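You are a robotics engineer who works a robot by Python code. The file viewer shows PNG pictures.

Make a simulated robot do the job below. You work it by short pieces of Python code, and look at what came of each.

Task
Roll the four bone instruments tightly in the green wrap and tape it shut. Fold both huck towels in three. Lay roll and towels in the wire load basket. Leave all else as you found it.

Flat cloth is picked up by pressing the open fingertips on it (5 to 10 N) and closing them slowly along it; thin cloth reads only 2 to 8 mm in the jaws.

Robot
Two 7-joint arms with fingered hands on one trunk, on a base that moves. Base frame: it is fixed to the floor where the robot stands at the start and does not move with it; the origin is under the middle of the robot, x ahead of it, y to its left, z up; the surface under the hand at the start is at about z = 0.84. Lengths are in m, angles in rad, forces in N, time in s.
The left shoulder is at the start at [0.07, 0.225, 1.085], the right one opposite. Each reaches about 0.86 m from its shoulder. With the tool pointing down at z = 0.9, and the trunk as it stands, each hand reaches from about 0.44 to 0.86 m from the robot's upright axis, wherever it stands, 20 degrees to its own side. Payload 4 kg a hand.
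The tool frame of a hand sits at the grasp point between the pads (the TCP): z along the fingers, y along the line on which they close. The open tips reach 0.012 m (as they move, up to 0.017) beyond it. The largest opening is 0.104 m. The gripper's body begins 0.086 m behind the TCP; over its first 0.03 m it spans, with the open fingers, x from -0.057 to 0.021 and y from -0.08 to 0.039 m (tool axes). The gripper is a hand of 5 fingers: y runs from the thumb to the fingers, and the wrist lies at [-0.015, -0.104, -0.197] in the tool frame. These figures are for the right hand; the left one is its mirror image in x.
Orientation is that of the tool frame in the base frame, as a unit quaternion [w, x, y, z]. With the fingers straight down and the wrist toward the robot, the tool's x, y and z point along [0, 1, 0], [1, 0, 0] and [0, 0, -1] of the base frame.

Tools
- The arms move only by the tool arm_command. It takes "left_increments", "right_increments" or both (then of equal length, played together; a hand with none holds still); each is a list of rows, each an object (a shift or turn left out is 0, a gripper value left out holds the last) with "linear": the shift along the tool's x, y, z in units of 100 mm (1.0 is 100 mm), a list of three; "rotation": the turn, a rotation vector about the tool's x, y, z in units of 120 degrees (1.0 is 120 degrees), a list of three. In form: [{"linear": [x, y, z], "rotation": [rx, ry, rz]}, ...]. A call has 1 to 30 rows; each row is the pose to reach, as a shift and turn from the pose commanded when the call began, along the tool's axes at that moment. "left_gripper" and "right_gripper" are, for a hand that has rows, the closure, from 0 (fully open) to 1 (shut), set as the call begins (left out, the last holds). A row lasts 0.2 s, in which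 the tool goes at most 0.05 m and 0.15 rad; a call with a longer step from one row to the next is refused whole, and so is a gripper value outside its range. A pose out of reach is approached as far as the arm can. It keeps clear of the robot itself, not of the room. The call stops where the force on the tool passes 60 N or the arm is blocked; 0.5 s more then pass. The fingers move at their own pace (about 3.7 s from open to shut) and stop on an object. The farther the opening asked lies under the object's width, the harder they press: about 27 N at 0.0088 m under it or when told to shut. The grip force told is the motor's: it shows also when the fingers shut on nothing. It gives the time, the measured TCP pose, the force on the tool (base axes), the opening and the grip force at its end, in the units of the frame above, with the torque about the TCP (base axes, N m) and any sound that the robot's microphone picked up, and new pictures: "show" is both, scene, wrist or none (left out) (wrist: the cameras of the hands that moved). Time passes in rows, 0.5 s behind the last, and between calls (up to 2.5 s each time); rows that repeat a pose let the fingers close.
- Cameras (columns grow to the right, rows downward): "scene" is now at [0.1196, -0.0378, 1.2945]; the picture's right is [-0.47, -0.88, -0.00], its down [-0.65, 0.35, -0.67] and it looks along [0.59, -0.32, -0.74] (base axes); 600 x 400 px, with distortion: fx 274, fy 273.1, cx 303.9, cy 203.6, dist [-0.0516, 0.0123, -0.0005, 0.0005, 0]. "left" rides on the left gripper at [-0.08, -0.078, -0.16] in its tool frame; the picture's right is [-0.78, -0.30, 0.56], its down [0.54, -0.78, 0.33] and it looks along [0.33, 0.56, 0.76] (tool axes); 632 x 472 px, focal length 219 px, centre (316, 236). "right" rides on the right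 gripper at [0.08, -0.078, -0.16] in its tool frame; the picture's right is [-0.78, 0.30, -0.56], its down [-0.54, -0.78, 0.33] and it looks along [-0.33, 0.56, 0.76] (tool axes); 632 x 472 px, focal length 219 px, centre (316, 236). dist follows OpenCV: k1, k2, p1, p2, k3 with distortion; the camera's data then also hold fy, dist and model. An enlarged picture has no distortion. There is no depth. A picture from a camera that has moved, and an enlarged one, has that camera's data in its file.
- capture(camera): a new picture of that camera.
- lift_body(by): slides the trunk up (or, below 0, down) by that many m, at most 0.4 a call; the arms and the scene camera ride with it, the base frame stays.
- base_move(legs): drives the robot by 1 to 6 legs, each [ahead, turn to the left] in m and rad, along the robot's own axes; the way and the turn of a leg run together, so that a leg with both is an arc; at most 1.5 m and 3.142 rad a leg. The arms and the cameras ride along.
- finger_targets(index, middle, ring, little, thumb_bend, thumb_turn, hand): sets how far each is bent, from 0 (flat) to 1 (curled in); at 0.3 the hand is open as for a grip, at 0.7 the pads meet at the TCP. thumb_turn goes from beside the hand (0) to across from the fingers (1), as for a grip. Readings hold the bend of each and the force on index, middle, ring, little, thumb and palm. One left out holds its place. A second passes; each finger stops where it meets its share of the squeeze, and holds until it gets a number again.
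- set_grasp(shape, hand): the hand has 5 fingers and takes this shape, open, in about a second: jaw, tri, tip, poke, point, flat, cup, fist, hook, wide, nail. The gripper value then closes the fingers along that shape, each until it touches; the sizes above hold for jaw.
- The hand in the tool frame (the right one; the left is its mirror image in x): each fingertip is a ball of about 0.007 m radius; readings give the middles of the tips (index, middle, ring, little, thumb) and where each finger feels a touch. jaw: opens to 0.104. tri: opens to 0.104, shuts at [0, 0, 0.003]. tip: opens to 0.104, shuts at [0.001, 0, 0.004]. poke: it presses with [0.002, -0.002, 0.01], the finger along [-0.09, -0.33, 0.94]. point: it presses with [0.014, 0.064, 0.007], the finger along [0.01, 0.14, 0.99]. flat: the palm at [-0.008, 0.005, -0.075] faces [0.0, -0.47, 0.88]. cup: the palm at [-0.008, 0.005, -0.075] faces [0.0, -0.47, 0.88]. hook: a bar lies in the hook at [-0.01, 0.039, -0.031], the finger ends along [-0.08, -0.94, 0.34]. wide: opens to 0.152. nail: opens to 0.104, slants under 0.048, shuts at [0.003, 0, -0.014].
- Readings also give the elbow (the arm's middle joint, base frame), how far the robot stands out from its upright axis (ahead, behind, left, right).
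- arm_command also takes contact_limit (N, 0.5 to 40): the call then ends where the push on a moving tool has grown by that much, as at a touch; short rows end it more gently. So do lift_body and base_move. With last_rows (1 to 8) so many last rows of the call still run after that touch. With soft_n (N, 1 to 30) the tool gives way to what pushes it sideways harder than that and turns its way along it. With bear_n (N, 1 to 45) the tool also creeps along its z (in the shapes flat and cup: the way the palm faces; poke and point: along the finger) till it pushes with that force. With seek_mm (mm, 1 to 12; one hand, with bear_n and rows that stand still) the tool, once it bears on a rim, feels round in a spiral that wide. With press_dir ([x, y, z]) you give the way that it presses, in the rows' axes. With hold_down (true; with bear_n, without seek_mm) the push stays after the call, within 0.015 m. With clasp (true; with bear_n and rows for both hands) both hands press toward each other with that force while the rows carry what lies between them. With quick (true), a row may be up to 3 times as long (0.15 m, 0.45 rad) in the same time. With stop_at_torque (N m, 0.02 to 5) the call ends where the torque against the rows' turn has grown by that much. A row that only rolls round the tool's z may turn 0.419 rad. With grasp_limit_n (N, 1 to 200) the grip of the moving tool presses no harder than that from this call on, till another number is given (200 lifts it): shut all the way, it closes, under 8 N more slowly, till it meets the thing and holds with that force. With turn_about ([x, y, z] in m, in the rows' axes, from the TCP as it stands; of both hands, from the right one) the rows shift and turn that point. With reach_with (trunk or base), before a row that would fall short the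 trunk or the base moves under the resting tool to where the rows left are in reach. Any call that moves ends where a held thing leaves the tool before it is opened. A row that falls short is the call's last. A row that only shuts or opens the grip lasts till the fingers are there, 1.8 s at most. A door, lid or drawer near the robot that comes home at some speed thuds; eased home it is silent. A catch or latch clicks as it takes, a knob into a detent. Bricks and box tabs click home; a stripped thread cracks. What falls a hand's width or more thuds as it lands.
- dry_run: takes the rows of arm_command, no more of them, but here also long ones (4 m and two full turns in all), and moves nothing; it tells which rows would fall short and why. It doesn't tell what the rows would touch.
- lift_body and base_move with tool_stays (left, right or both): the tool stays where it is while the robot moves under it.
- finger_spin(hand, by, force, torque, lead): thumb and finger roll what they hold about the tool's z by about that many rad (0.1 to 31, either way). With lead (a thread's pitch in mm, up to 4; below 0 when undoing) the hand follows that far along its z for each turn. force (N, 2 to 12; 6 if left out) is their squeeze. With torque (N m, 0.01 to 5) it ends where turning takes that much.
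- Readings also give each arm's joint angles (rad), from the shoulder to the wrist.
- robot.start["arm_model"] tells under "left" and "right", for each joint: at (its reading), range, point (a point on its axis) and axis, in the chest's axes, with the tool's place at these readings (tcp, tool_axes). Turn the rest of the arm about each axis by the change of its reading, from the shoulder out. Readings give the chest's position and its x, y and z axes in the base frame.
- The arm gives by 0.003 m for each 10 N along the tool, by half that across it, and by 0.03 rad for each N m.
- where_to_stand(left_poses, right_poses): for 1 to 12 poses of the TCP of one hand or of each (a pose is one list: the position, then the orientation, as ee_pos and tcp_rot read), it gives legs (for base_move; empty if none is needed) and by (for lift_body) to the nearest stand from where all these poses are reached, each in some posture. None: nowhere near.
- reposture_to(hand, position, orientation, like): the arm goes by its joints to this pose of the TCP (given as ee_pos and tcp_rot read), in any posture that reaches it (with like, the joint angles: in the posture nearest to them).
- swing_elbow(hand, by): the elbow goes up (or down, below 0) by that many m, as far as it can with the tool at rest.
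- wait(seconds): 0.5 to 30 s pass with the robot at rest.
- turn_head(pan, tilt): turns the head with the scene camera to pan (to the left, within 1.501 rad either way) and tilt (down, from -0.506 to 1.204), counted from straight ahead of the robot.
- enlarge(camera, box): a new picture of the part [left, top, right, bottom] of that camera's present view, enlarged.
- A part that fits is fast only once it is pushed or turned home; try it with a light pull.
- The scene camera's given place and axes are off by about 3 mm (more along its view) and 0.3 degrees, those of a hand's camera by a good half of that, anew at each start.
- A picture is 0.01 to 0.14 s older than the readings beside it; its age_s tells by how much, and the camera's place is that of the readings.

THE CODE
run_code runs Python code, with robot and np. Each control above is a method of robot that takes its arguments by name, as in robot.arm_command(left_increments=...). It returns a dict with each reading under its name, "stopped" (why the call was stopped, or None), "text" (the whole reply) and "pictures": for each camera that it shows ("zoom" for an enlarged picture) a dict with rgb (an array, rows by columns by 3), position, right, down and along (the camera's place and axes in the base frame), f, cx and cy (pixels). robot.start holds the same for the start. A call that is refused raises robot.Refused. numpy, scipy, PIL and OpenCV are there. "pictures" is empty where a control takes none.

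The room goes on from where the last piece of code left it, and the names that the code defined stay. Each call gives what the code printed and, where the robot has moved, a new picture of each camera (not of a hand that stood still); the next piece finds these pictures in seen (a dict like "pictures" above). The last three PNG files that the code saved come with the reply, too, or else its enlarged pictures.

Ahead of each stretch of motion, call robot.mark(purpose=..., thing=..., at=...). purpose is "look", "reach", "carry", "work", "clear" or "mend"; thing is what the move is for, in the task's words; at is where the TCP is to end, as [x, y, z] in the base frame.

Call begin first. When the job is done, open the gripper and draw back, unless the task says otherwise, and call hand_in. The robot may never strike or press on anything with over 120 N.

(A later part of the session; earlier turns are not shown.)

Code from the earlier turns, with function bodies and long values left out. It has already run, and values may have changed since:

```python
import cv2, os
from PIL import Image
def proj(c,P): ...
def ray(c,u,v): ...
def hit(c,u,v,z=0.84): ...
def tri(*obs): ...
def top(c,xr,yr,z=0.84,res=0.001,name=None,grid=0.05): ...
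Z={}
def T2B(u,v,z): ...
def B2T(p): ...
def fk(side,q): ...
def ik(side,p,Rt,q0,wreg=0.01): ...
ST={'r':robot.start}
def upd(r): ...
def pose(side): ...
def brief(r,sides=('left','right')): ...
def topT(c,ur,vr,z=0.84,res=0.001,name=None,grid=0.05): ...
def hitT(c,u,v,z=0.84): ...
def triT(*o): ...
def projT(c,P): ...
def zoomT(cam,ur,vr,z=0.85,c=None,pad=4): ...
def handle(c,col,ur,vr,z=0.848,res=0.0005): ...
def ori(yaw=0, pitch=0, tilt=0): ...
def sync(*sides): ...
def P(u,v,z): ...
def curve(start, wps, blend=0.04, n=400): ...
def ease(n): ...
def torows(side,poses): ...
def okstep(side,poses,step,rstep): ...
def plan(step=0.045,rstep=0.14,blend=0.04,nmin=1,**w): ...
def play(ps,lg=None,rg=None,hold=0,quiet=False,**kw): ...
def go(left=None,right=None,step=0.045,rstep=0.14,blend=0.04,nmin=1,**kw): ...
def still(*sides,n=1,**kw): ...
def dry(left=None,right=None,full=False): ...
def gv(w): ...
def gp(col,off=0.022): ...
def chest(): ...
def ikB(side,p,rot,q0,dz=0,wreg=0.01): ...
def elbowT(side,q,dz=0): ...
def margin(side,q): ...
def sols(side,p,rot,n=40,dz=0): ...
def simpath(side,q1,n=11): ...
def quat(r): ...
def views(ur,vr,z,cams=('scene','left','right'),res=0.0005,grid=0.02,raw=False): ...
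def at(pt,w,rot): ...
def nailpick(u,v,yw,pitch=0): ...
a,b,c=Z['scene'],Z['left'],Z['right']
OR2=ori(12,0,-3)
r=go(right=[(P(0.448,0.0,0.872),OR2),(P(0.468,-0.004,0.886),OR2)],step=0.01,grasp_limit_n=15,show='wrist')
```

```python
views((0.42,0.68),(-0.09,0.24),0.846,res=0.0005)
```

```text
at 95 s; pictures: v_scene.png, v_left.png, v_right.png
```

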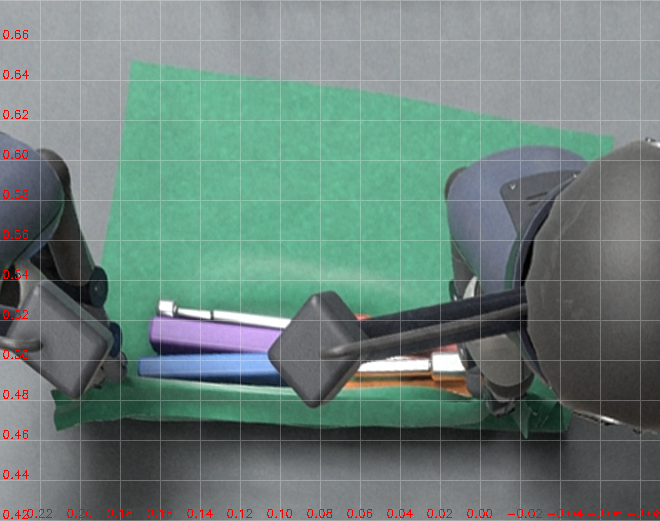

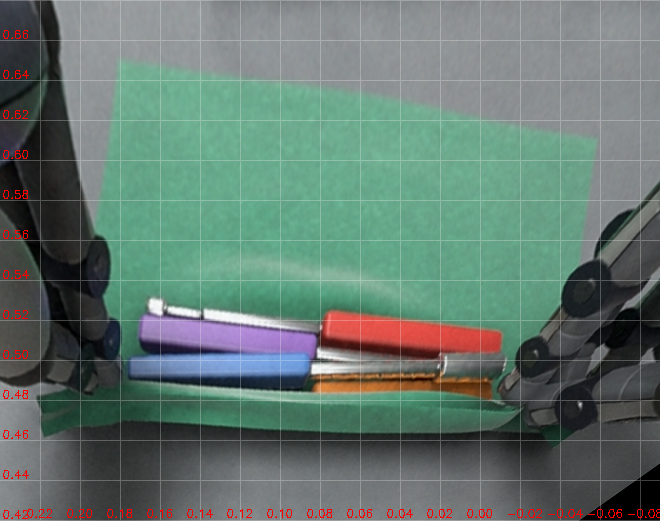

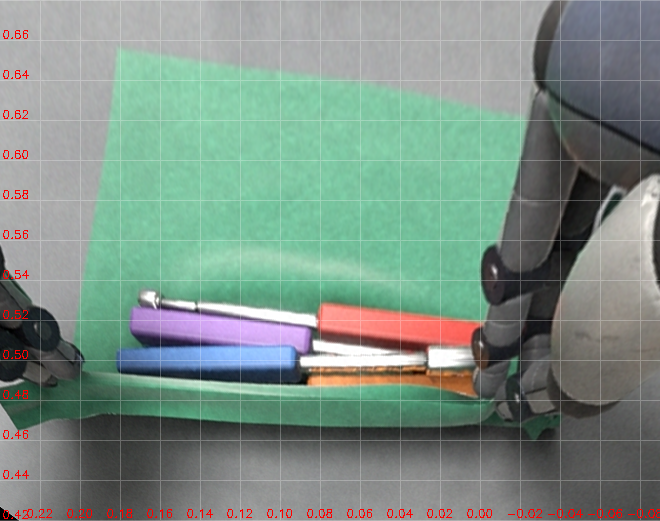

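```python
sync()
OLb=ori(-18,0,5); ORb=ori(6,0,-5)
r=go(left=[(P(0.505,0.181,0.888),OLb),(P(0.535,0.176,0.882),OLb)],right=[(P(0.492,-0.008,0.887),ORb),(P(0.512,-0.011,0.884),ORb)],step=0.012,show='wrist')
views((0.44,0.60),(-0.06,0.22),0.855,raw=True)
```

```text
t 96.7 stopped None
  left T [0.5349 0.1764 0.8813] F [-2.5, -0.2, 0.9] w 0.0 g 19.8 ff [0.0, 0.1, 0.2, 0.1, 0.1, 0.0] q [1.087, 0.937, -1.461, 1.887, 0.794, -0.866, 0.871]
  right T [ 0.5116 -0.0111  0.8841] F [-4.2, 0.6, -0.7] w 0.0 g 15.0 ff [0.0, 0.1, 0.1, 0.1, 0.1, 0.1] q [0.871, 0.424, -1.253, 1.869, 0.394, -1.414, 1.216]
at 97 s; pictures: scene, right, left, v_scene.png, v_left.png, v_right.png
```

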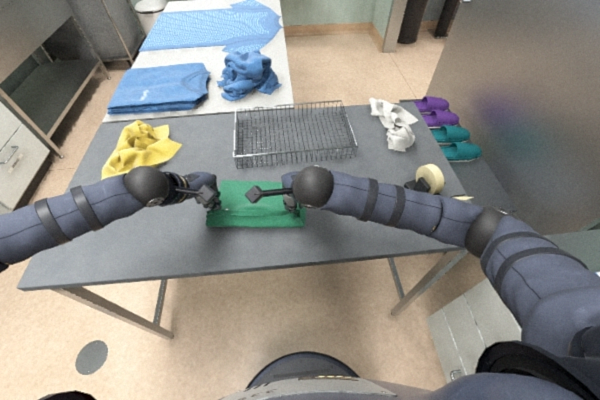

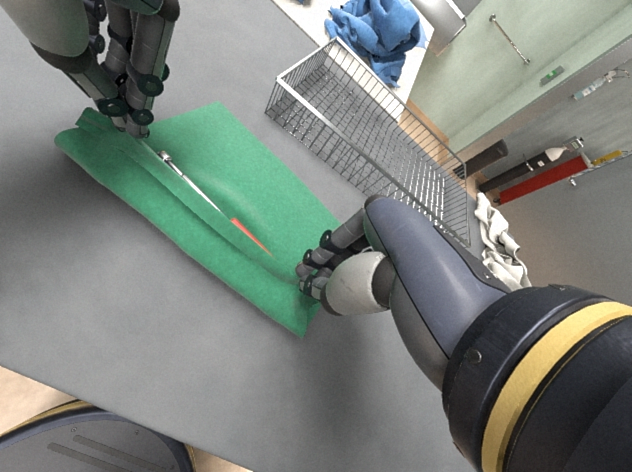

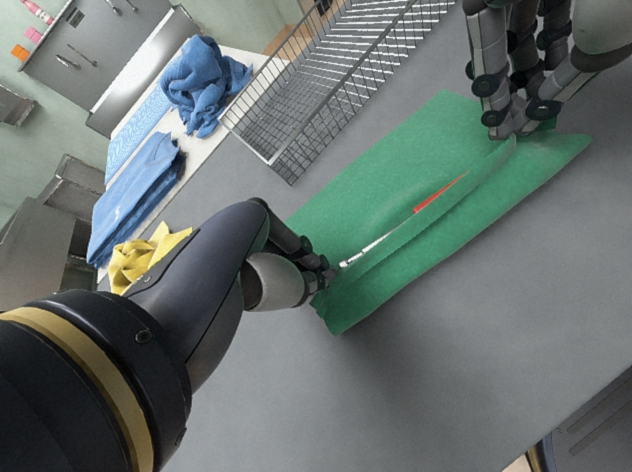

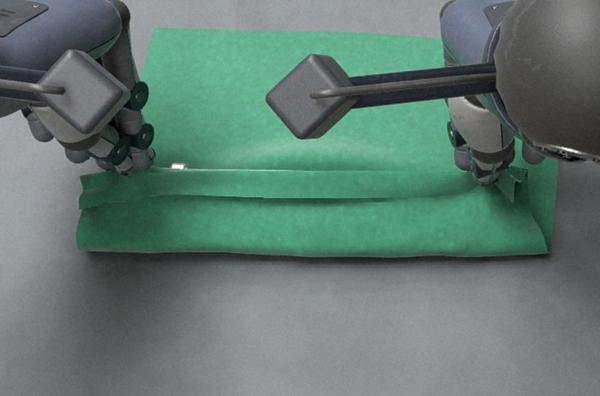

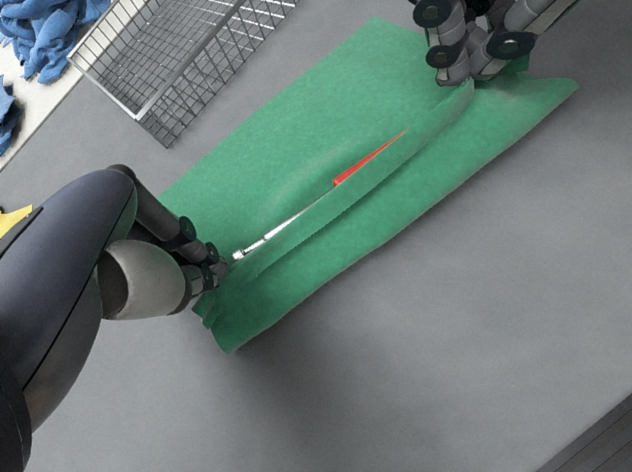

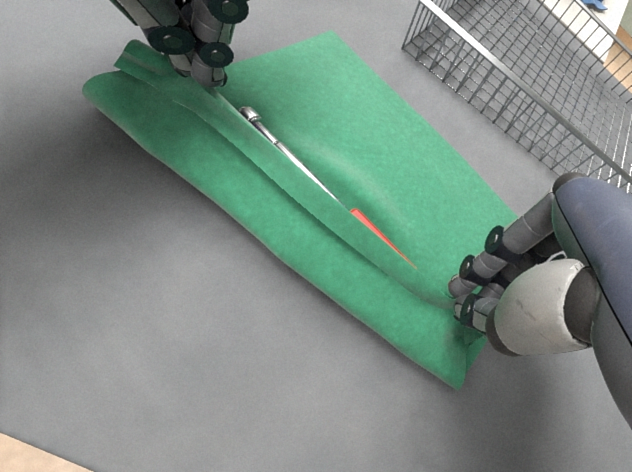

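```python
a,b,c=Z['scene'],Z['left'],Z['right']
print('red head',triT((a,178,167),(b,239,256),(c,248,113)),'red neck',triT((b,336,183),(c,353,210)))
print('fold L',triT((a,80,250),(b,229,352),(c,84,92)),'fold R',triT((a,549,253),(b,579,85),(c,460,389)))
print('far L',hitT(a,153,28,0.841),hitT(c,330,32,0.841),'far R',hitT(b,378,17,0.841))
views((0.44,0.68),(-0.09,0.24),0.848,res=0.0005)
```

```text
red head (array([0.5419, 0.1543, 0.8555]), array([0.004 , 0.0028, 0.0027])) red neck (array([0.5299, 0.0752, 0.8539]), array([0.0015, 0.0015]))
fold L (array([0.4968, 0.2012, 0.857 ]), array([0.0052, 0.0016, 0.0039])) fold R (array([ 0.4742, -0.0445,  0.8428]), array([0.0006, 0.0013, 0.0018]))
far L [0.655  0.1752 0.841 ] [0.66   0.1823 0.841 ] far R [ 0.6118 -0.0631  0.841 ]
at 97 s; pictures: v_scene.png, v_left.png, v_right.png
```

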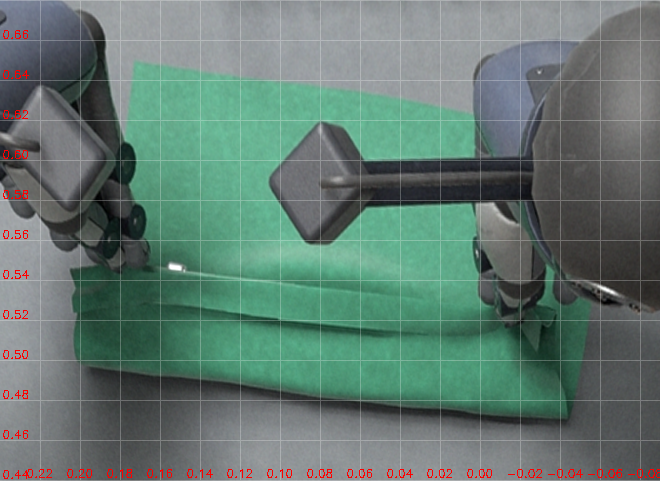

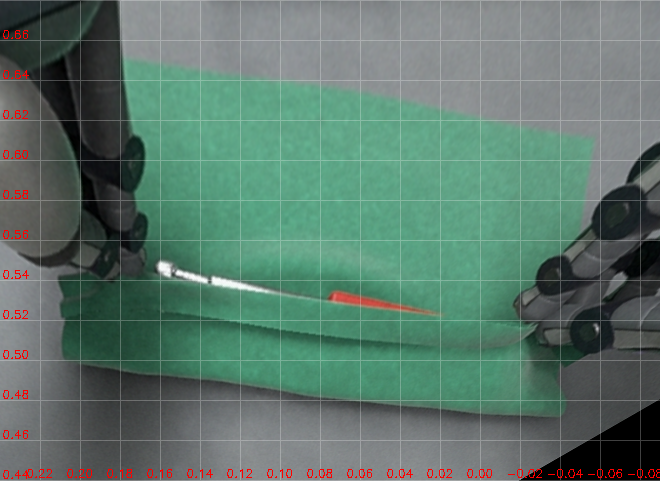

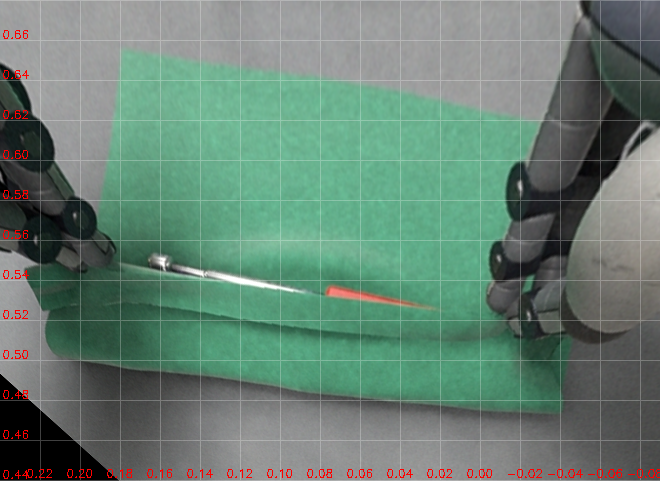

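```python
OB=ori(-7,45,0)
OT=ori(-8,0,3)
dry(right=[(P(0.512,-0.011,0.92),ORb),(P(0.44,0.03,0.90),ori(0,30,0)),(P(0.44,0.07,0.87),OB),(P(0.455,0.075,0.858),OB)],
    left=[(P(0.535,0.176,0.93),OLb),(P(0.612,0.063,0.90),OT),(P(0.612,0.063,0.853),OT)]);
for side,p,ro in [('right',P(0.455,0.075,0.858),OB),('left',P(0.612,0.063,0.853),OT),('left',P(0.50,0.08,0.96),OT),('left',P(0.42,0.09,0.94),ori(-8,-20,3))]:
    q,e,er=ikB(side,p,ro,ST['r'][side+'_joint angles']); print(side,q.round(2),round(e,4),elbowT(side,q).round(2),margin(side,q).min().round(2))
```

```text
9 rows: every row is in reach
left fingertips at the last pose, as now bent (base frame): [[0.607, -0.107, 0.849], [0.613, -0.089, 0.848], [0.618, -0.074, 0.85], [0.625, -0.059, 0.862], [0.608, -0.097, 0.849]]
right fingertips at the last pose, as now bent (base frame): [[0.466, -0.043, 0.859], [0.459, -0.059, 0.858], [0.448, -0.073, 0.857], [0.435, -0.084, 0.869], [0.456, -0.047, 0.852]]
right [ 0.72  0.03 -1.8   1.61 -0.68 -1.85  1.76] 0.0 [ 0.28 -0.22  0.98] 0.16
left [ 1.1   0.47 -1.46  1.5   0.61 -1.03  1.11] 0.0 [0.34 0.36 1.1 ] 0.87
left [ 1.2   0.69 -1.42  2.09  0.68 -1.39  1.29] 0.0 [0.32 0.42 1.14] 0.42
left [ 1.25  0.7  -1.47  2.12  1.04 -1.48  1.3 ] 0.0 [0.32 0.42 1.15] 0.39
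at 97 s; pictures: scene
```

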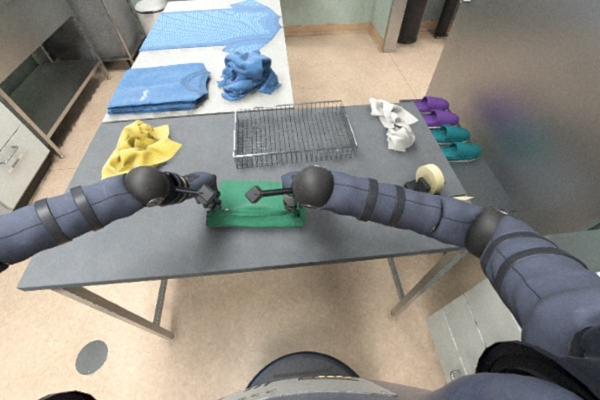

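```python
robot.mark(purpose='work',thing='green wrap: lay the flap on the instruments',at=list(P(0.538,0.176,0.872)))
r=go(left=[(P(0.539,0.176,0.872),OLb)],right=[(P(0.517,-0.012,0.874),ORb)],step=0.006,quiet=True)
robot.mark(purpose='clear',thing='green wrap flap',at=list(P(0.55,0.17,0.91)))
r=still('left','right',n=1,lg=gv(0.024),rg=gv(0.024))
r=go(left=[(P(0.543,0.176,0.895),OLb),(P(0.555,0.165,0.915),OLb)],right=[(P(0.521,-0.012,0.897),ORb),(P(0.505,-0.015,0.917),ori(6,8,-5))],step=0.015,show='wrist')
views((0.44,0.60),(-0.06,0.22),0.855,raw=True)
```

```text
t 99.0 stopped None
  left T [0.5385 0.1766 0.8713] F [-1.3, 0.0, 1.2] w 0.022 g 0.0 ff [0.0, 0.0, 0.1, 0.0, 0.0, 0.0] q [1.072, 0.923, -1.463, 1.859, 0.782, -0.846, 0.867]
  right T [ 0.5165 -0.012   0.8745] F [-2.5, 0.2, -0.2] w 0.0252 g 0.0 ff [0.0, 0.0, 0.0, 0.1, 0.0, 0.0] q [0.862, 0.422, -1.257, 1.84, 0.384, -1.384, 1.21]
t 100.3 stopped None
  left T [0.5551 0.1655 0.9147] F [-1.9, 0.8, 0.0] w 0.0224 g 0.1 ff [0.0, 0.1, 0.0, 0.1, 0.1, 0.0] q [1.154, 0.894, -1.424, 1.857, 0.881, -0.934, 0.826]
  right T [ 0.5045 -0.0156  0.9174] F [-0.2, 0.4, -3.3] w 0.0252 g 0.1 ff [0.0, 0.0, 0.1, 0.0, 0.0, 0.0] q [0.86, 0.466, -1.253, 2.012, 0.264, -1.457, 1.265]
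at 100 s; pictures: scene, right, left, v_scene.png, v_left.png, v_right.png
```

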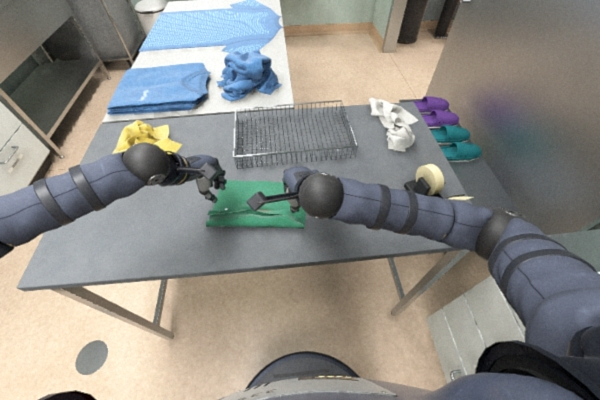

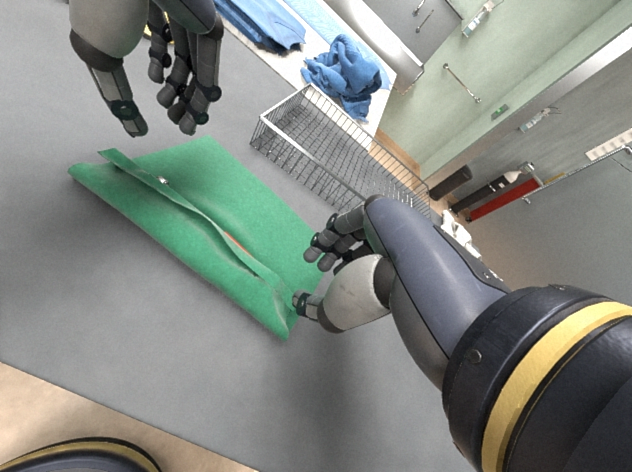

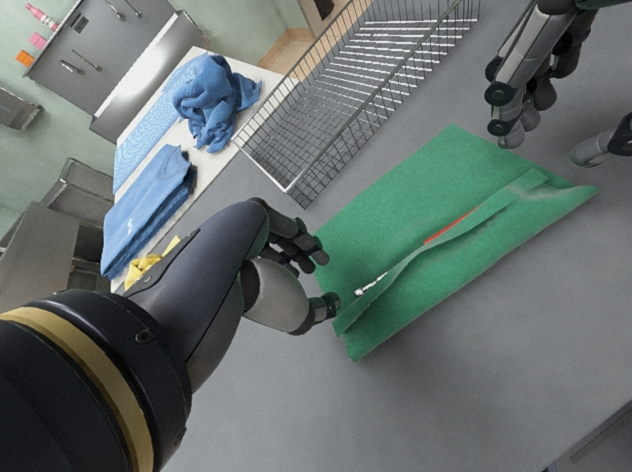

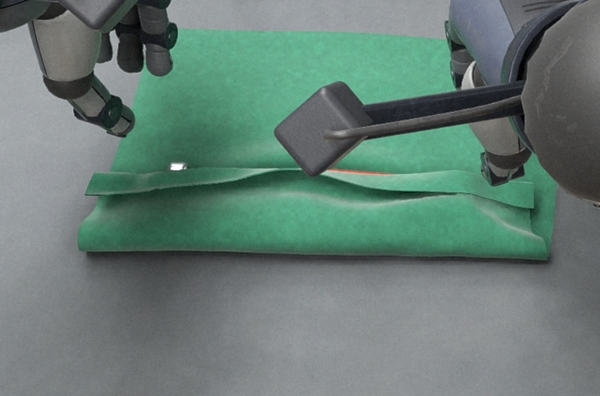

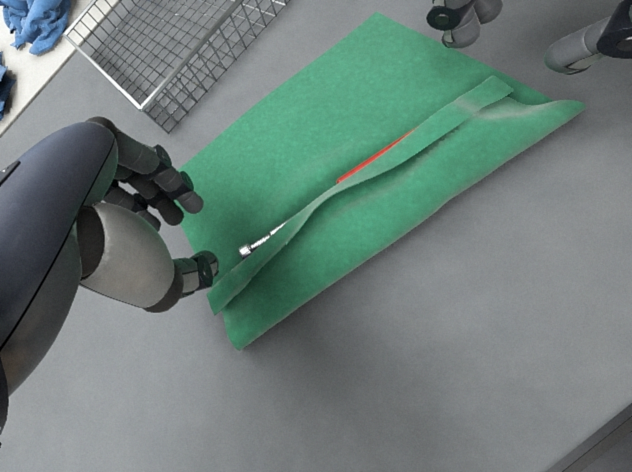

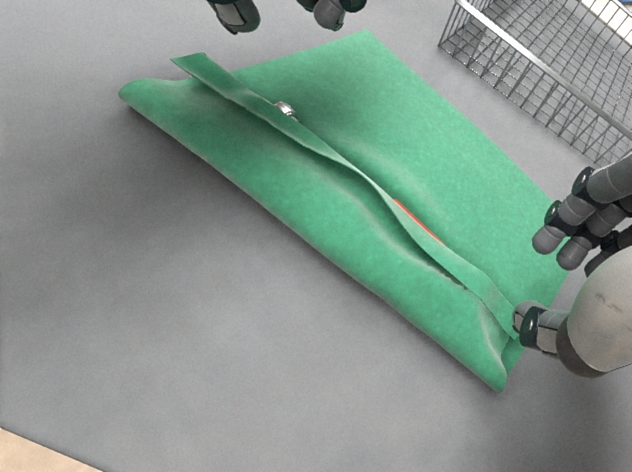

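```python
robot.mark(purpose='reach',thing='far edge of the green wrap',at=list(P(0.613,0.060,0.853)))
OT=ori(-9,0,2)
r=go(left=[(P(0.60,0.09,0.905),OT),(P(0.613,0.060,0.88),OT),(P(0.613,0.060,0.858),OT)],right=[(P(0.455,0.0,0.905),ori(0,30,0)),(P(0.44,0.05,0.885),OB)],step=0.025,lg=gv(0.03),rg=gv(0.002))
robot.mark(purpose='work',thing='far edge of the green wrap',at=list(P(0.613,0.060,0.853)))
r=still('left',n=4,bear_n=8)
r=still('left',n=7,bear_n=8,lg=1,grasp_limit_n=7,show='wrist'); print(r['left_fingertips'])
views((0.46,0.67),(-0.06,0.22),0.85,raw=True)
```

```text
t 102.4 stopped None
  left T [0.6133 0.0605 0.8575] F [-3.0, 1.1, 1.9] w 0.0272 g 0.1 ff [0.0, 0.1, 0.0, 0.0, 0.0, 0.0] q [1.114, 0.463, -1.468, 1.499, 0.63, -1.047, 1.082]
  right T [0.44   0.0504 0.8857] F [-2.6, -3.4, 0.7] w 0.0 g 3.8 ff [0.0, 0.0, 0.1, 0.1, 0.0, 0.0] q [0.569, 0.129, -1.635, 1.787, -0.873, -1.796, 1.569]
t 103.5 stopped None
  left T [0.613  0.0608 0.8527] F [-1.7, 0.8, 6.2] w 0.0272 g 0.0 ff [0.0, 0.0, 0.0, 0.0, 0.0, 0.0] q [1.105, 0.461, -1.47, 1.491, 0.618, -1.037, 1.086]
t 106.4 stopped None
  left T [0.6126 0.0595 0.8527] F [-2.6, 1.7, 7.8] w 0.0 g 6.7 ff [0.0, 0.0, 0.1, 0.0, 2.4, 0.1] q [1.105, 0.456, -1.468, 1.487, 0.621, -1.037, 1.082]
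[[-0.0063, 0.0046, 0.0042], [0.0106, 0.0027, 0.0047], [0.0283, 0.0006, -0.0003], [0.0423, 0.002, -0.0121], [0.0009, -0.0086, 0.0045]]
at 106 s; pictures: scene, right, left, v_scene.png, v_left.png, v_right.png
```

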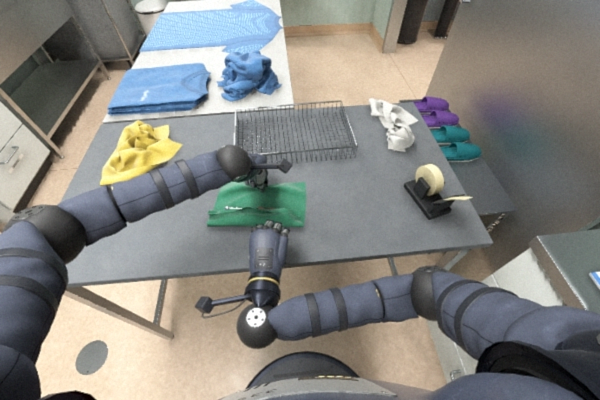

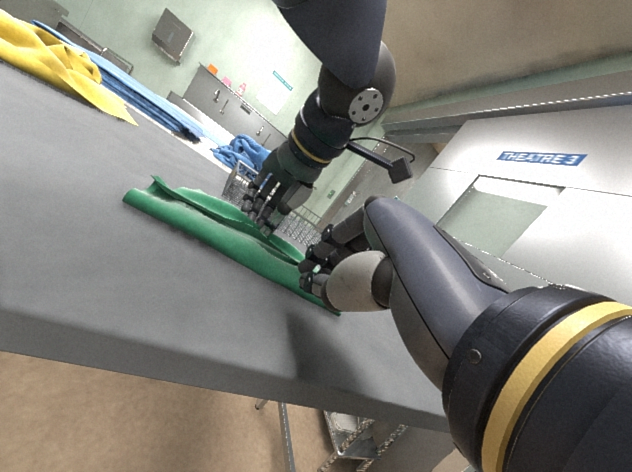

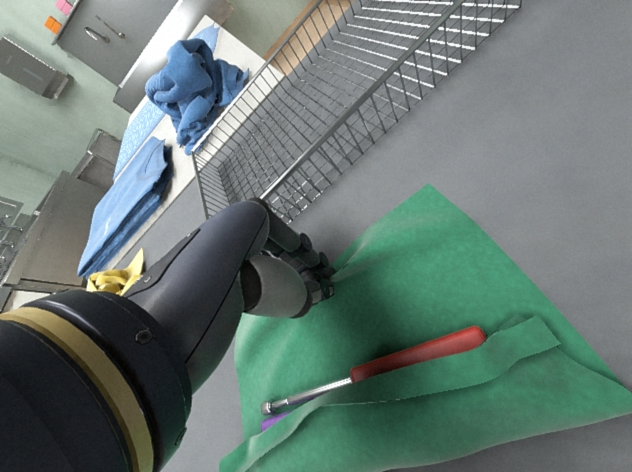

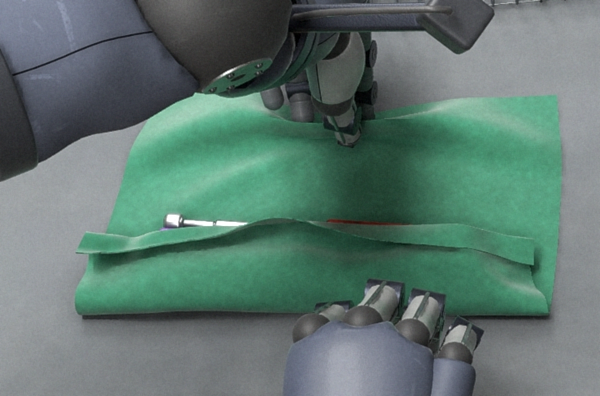

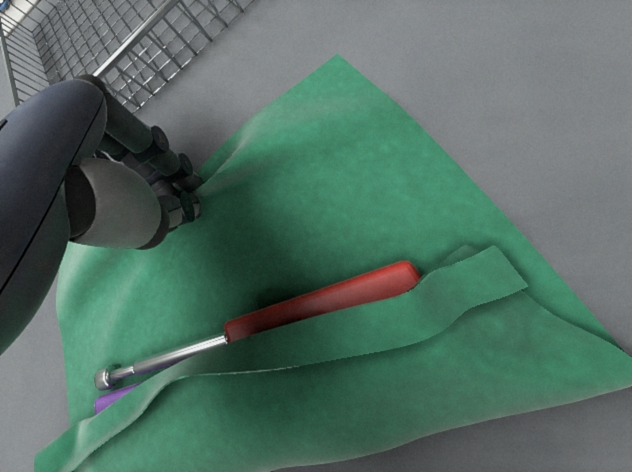

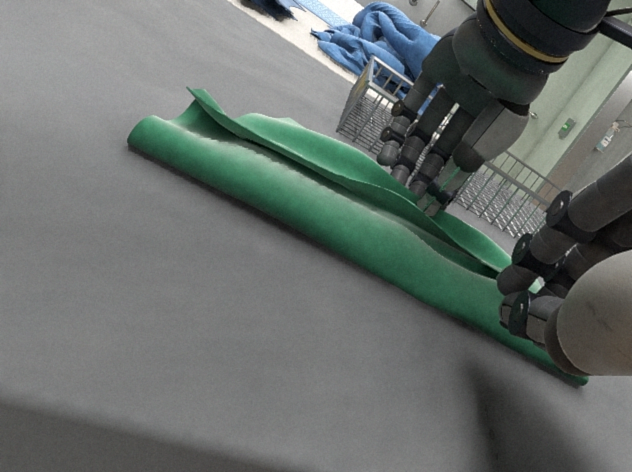

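```python
robot.mark(purpose='work',thing='green wrap: draw the far edge over the instruments',at=list(P(0.50,0.08,0.95)))
sync()
r=go(left=[(P(0.606,0.061,0.875),OT),(P(0.582,0.065,0.903),OT)],right=[(P(0.443,0.085,0.872),OB),(P(0.446,0.092,0.859),OB)],step=0.012,grasp_limit_n=15,show='wrist')
views((0.44,0.65),(-0.06,0.22),0.86,raw=True)
```

```text
t 108.2 stopped None
  left T [0.5823 0.0661 0.899 ] F [-1.3, 2.3, 1.0] w 0.0 g 15.5 ff [0.1, 0.1, 0.0, 0.0, 0.0, 0.0] q [1.141, 0.543, -1.435, 1.705, 0.637, -1.175, 1.129]
  right T [0.4466 0.0918 0.8586] F [-4.3, -0.4, 1.5] w 0.0 g 3.4 ff [0.0, 0.0, 0.0, 0.0, 0.0, 0.1] q [0.499, 0.002, -1.588, 1.571, -0.93, -1.707, 1.597]
at 108 s; pictures: scene, right, left, v_scene.png, v_left.png, v_right.png
```

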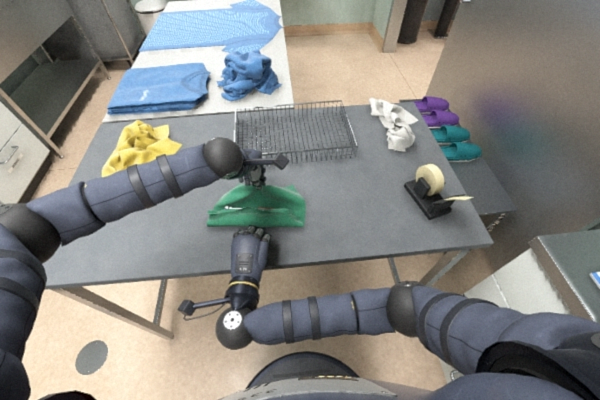

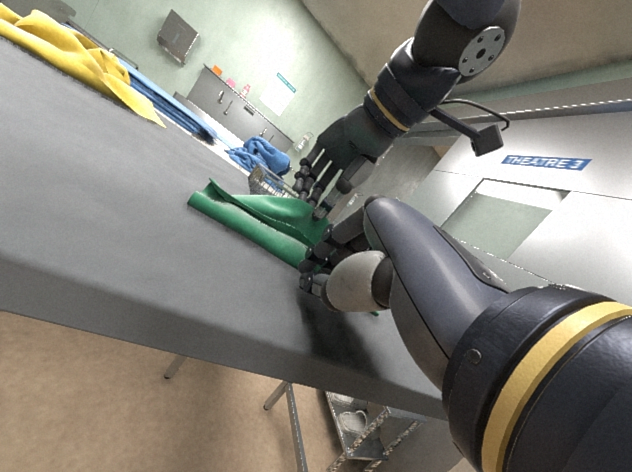

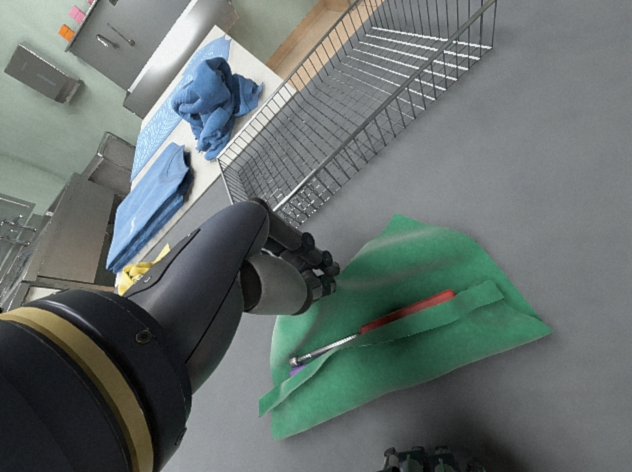

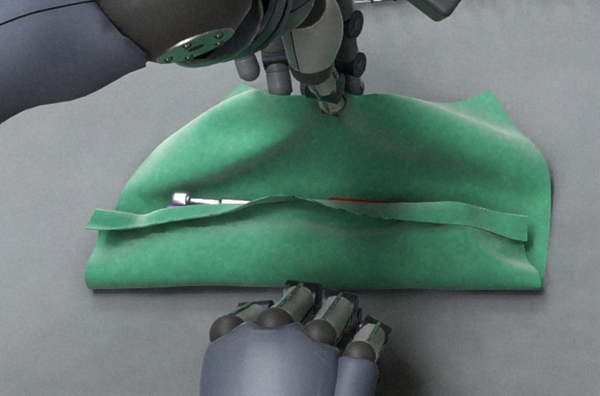

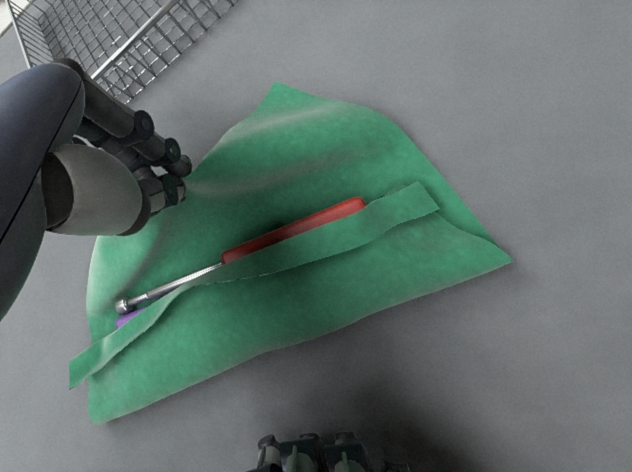

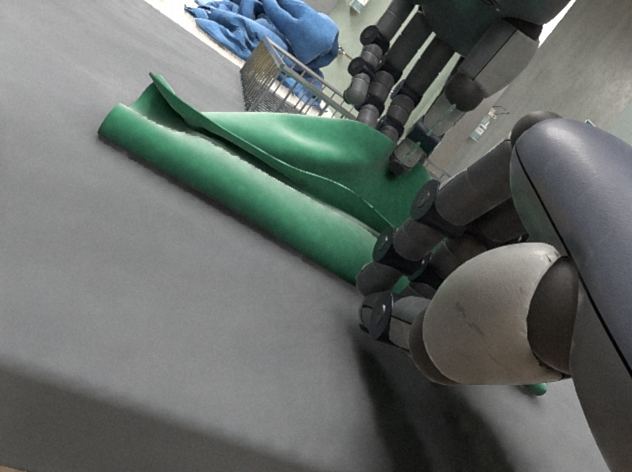

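```python
r=go(left=[(P(0.548,0.070,0.928),OT),(P(0.518,0.075,0.952),OT)],step=0.012,show='wrist')
views((0.43,0.60),(-0.06,0.22),0.87,raw=True)
```

```text
t 110.4 stopped None
  left T [0.5185 0.0757 0.9478] F [-1.7, 0.3, 0.0] w 0.0 g 15.2 ff [0.0, 0.0, 0.0, 0.0, 0.0, 0.0] q [1.178, 0.654, -1.414, 2.012, 0.661, -1.353, 1.236]
at 111 s; pictures: scene, left, v_scene.png, v_left.png, v_right.png
```

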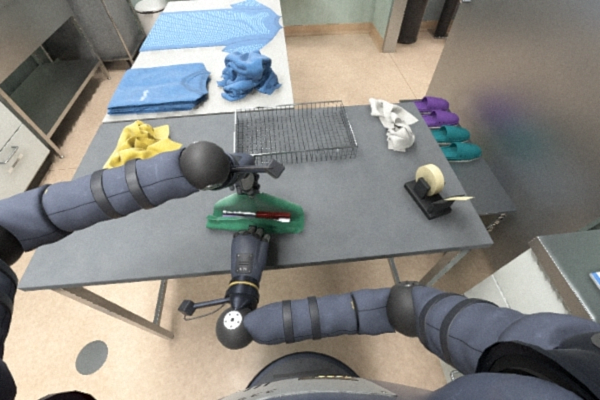

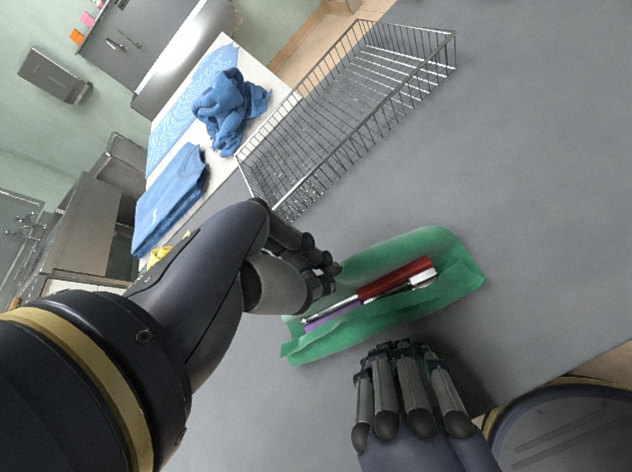

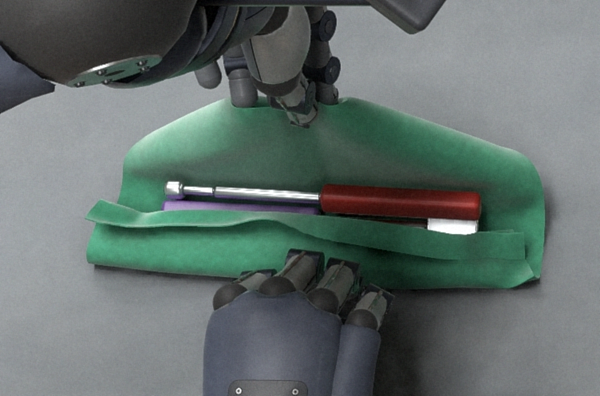

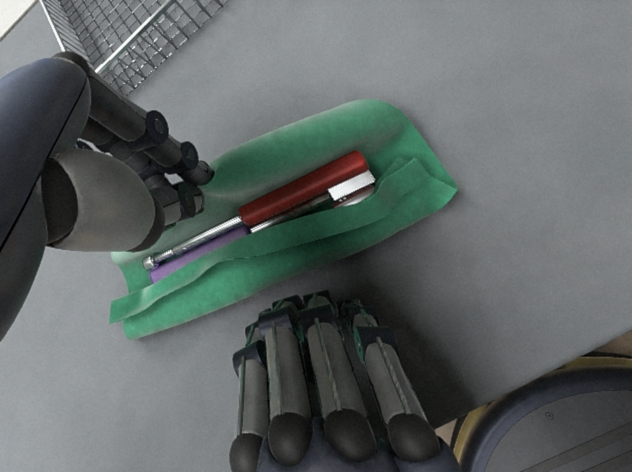

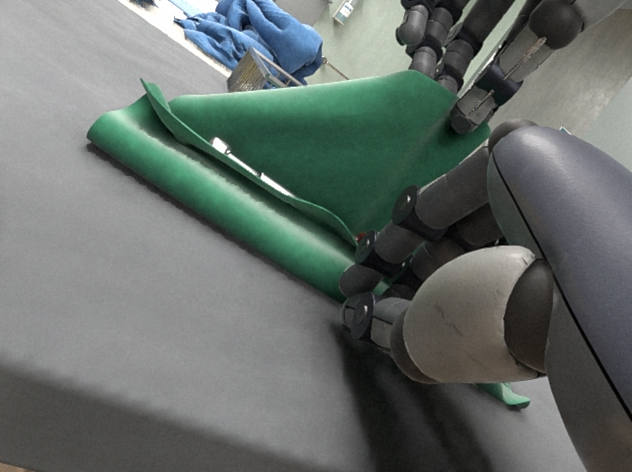

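```python
a,b,c=Z['scene'],Z['left'],Z['right']
print('red head',triT((a,174,189),(b,151,262),(c,222,146)),'red neck',triT((a,322,195),(b,243,214)),'red butt',triT((a,480,202),(b,364,160)))
print('purple tip',triT((a,477,225),(b,374,177)))
print('fold L',triT((a,89,262),(b,131,338),(c,88,137)),'fold R',triT((a,538,283),(b,457,192),(c,528,405)))
views((0.42,0.60),(-0.07,0.23),0.852,res=0.0004,cams=('scene','left'))
```

```text
red head (array([0.5293, 0.1563, 0.8617]), array([0.0033, 0.0003, 0.0035])) red neck (array([0.5167, 0.0743, 0.8607]), array([0.0014, 0.0014])) red butt (array([ 0.4989, -0.0096,  0.8651]), array([0.0026, 0.0026]))
purple tip (array([ 0.4893, -0.0073,  0.8578]), array([0.0023, 0.0023]))
fold L (array([0.4963, 0.2036, 0.8463]), array([0.0038, 0.002 , 0.0019])) fold R (array([ 0.46  , -0.0358,  0.8457]), array([0.004 , 0.0026, 0.0024]))
at 111 s; pictures: v_scene.png, v_left.png
```

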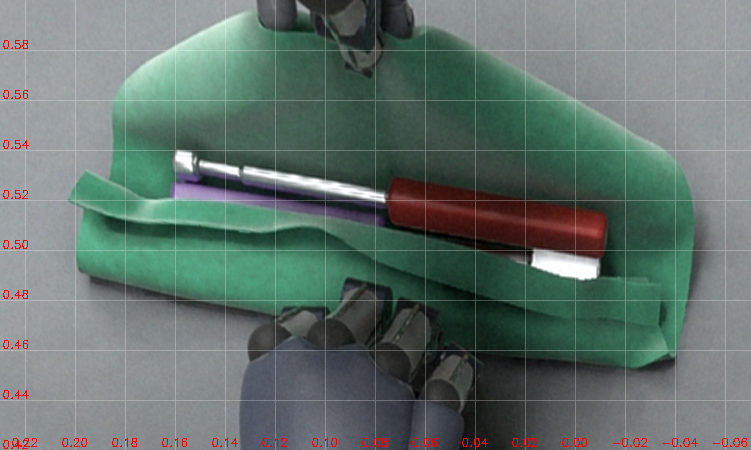

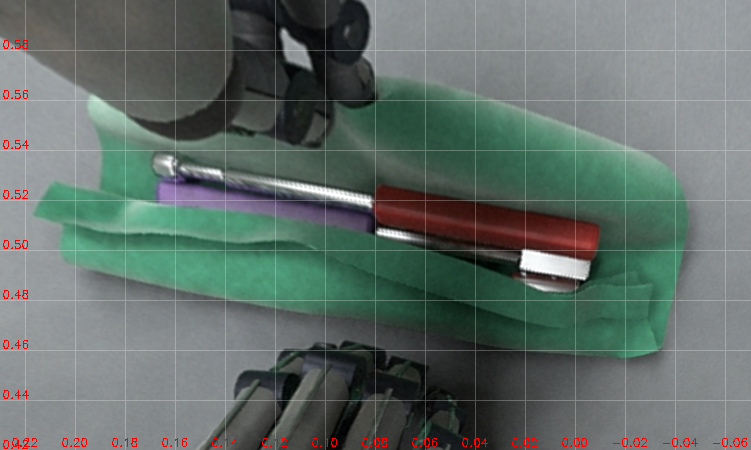

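```python
OT2=ori(-9,-10,2)
r=go(left=[(P(0.49,0.082,0.96),OT),(P(0.458,0.088,0.957),OT2)],step=0.012,show='wrist')
views((0.42,0.56),(-0.06,0.22),0.87,raw=True)
```

```text
t 113.2 stopped None
  left T [0.4583 0.0886 0.9529] F [-0.1, 1.1, 0.2] w 0.0 g 15.2 ff [0.0, 0.0, 0.0, 0.1, 0.0, 0.1] q [1.183, 0.693, -1.377, 2.124, 0.853, -1.491, 1.243]
at 113 s; pictures: scene, left, v_scene.png, v_left.png, v_right.png
```

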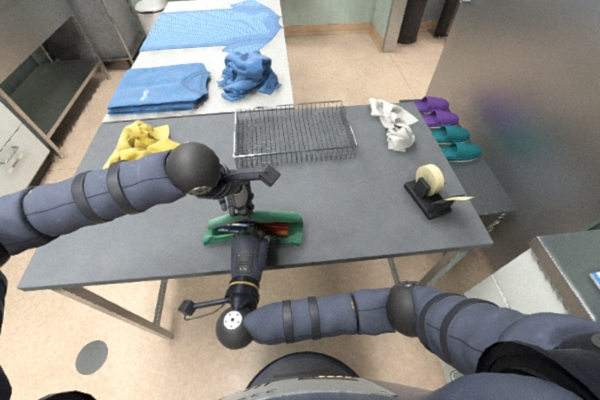

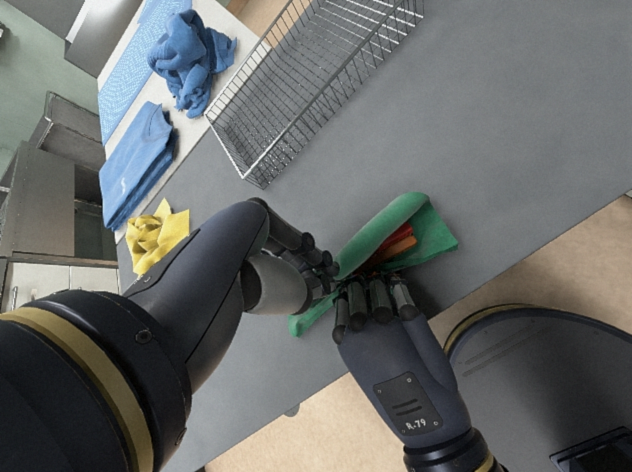

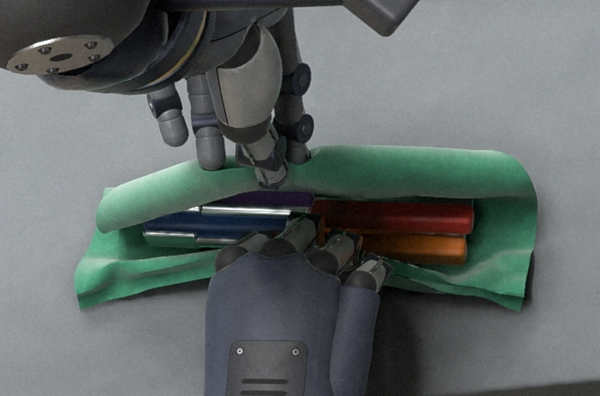

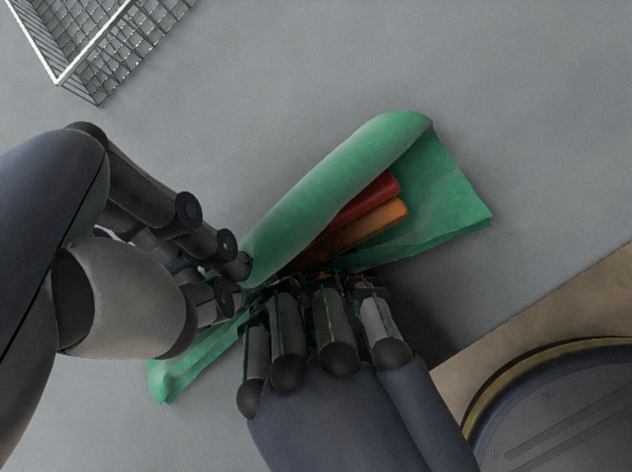

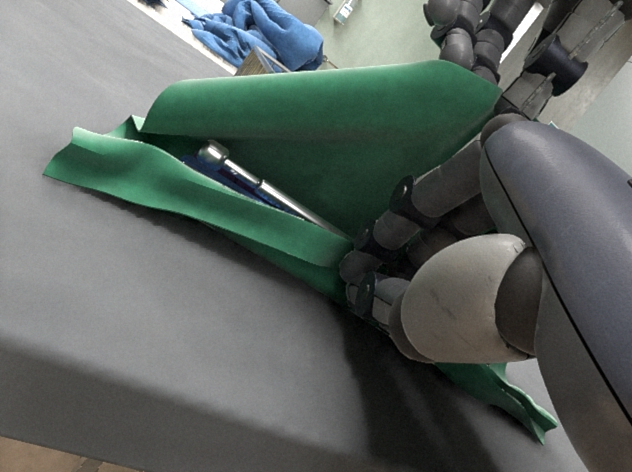

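```python
a,b,c=Z['scene'],Z['left'],Z['right']
print('red head',triT((a,174,212),(c,212,154)),'red butt',triT((a,472,213),(b,392,183)),'orange butt',triT((a,466,246),(b,403,208)))
print('flap L',triT((a,80,310),(b,165,404),(c,44,175)),'flap R',triT((a,522,311),(b,491,225),(c,543,443)))
print('tail corner L', triT((a,101,232),(c,143,133)))
views((0.42,0.52),(0.08,0.23),0.86,raw=True,cams=('scene','right'))
z=zoomT('left',(0.41,0.52),(-0.07,0.09),0.86); Z['left']=z; Image.fromarray(z['rgb']).save('v_left.png')
```

```text
red head (array([0.4935, 0.1596, 0.8594]), array([0.0073, 0.0073])) red butt (array([ 0.4672, -0.0036,  0.867 ]), array([0.0036, 0.0036])) orange butt (array([0.4549, 0.0008, 0.8546]), array([0.0033, 0.0033]))
flap L (array([0.4478, 0.2071, 0.842 ]), array([0.0047, 0.0034, 0.0016])) flap R (array([ 0.4219, -0.026 ,  0.8419]), array([0.0029, 0.0022, 0.0021]))
tail corner L (array([0.4826, 0.1916, 0.8583]), array([0.001, 0.001]))
at 113 s; pictures: v_scene.png, v_right.png, v_left.png
```

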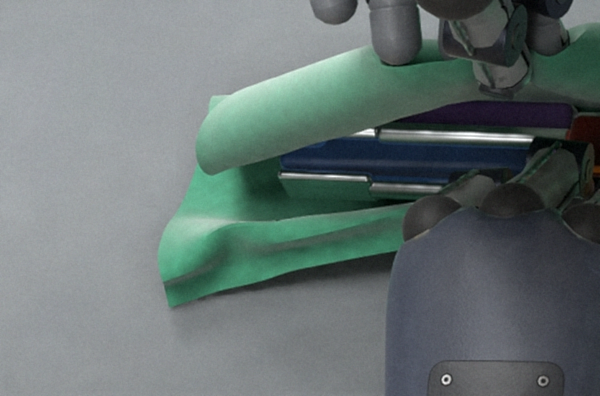

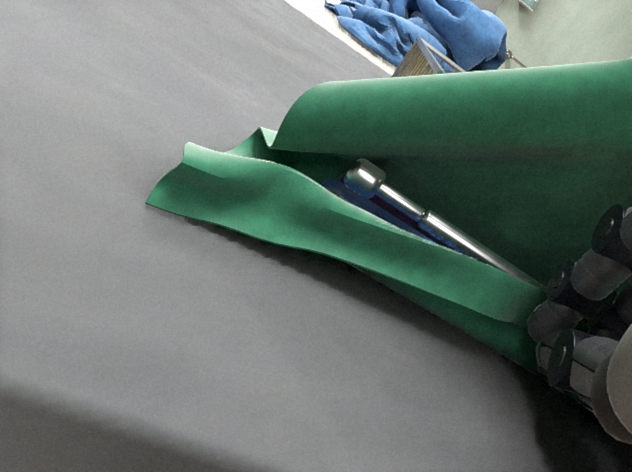

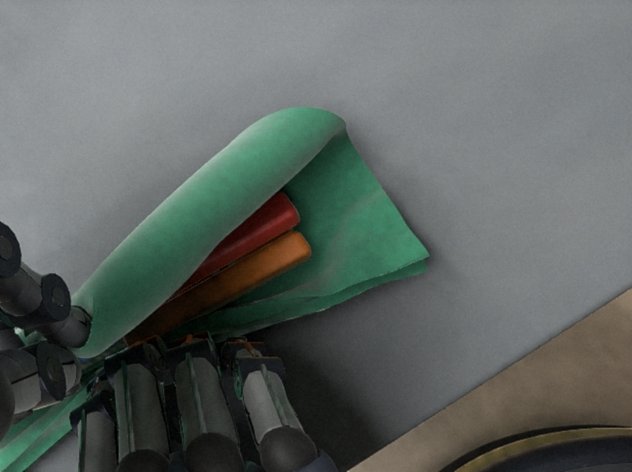

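```python
robot.mark(purpose='mend',thing='green wrap: short flap over the instruments',at=list(P(0.474,0.088,0.882)))
r=go(left=[(P(0.495,0.082,0.962),OT),(P(0.545,0.074,0.948),OT)],step=0.015,quiet=True)
views((0.42,0.56),(-0.06,0.22),0.87,raw=True,cams=('scene',)); os.rename('v_scene.png','pre.png')
r=go(right=[(P(0.449,0.091,0.871),ori(-8,42)),(P(0.458,0.090,0.880),ori(-8,34)),(P(0.474,0.088,0.882),ori(-8,25))],step=0.006,blend=0.01,show='wrist')
views((0.42,0.56),(-0.06,0.22),0.86,raw=True,cams=('scene','left','right'))
```

```text
t 119.3 stopped None
  right T [0.4748 0.0881 0.882 ] F [-3.4, 0.3, -1.2] w 0.0 g 3.3 ff [0.1, 0.0, 0.0, 0.1, 0.1, 0.0] q [0.553, -0.01, -1.33, 1.709, -0.543, -1.696, 1.349]
at 119 s; pictures: scene, right, left, v_scene.png, v_left.png, v_right.png
```

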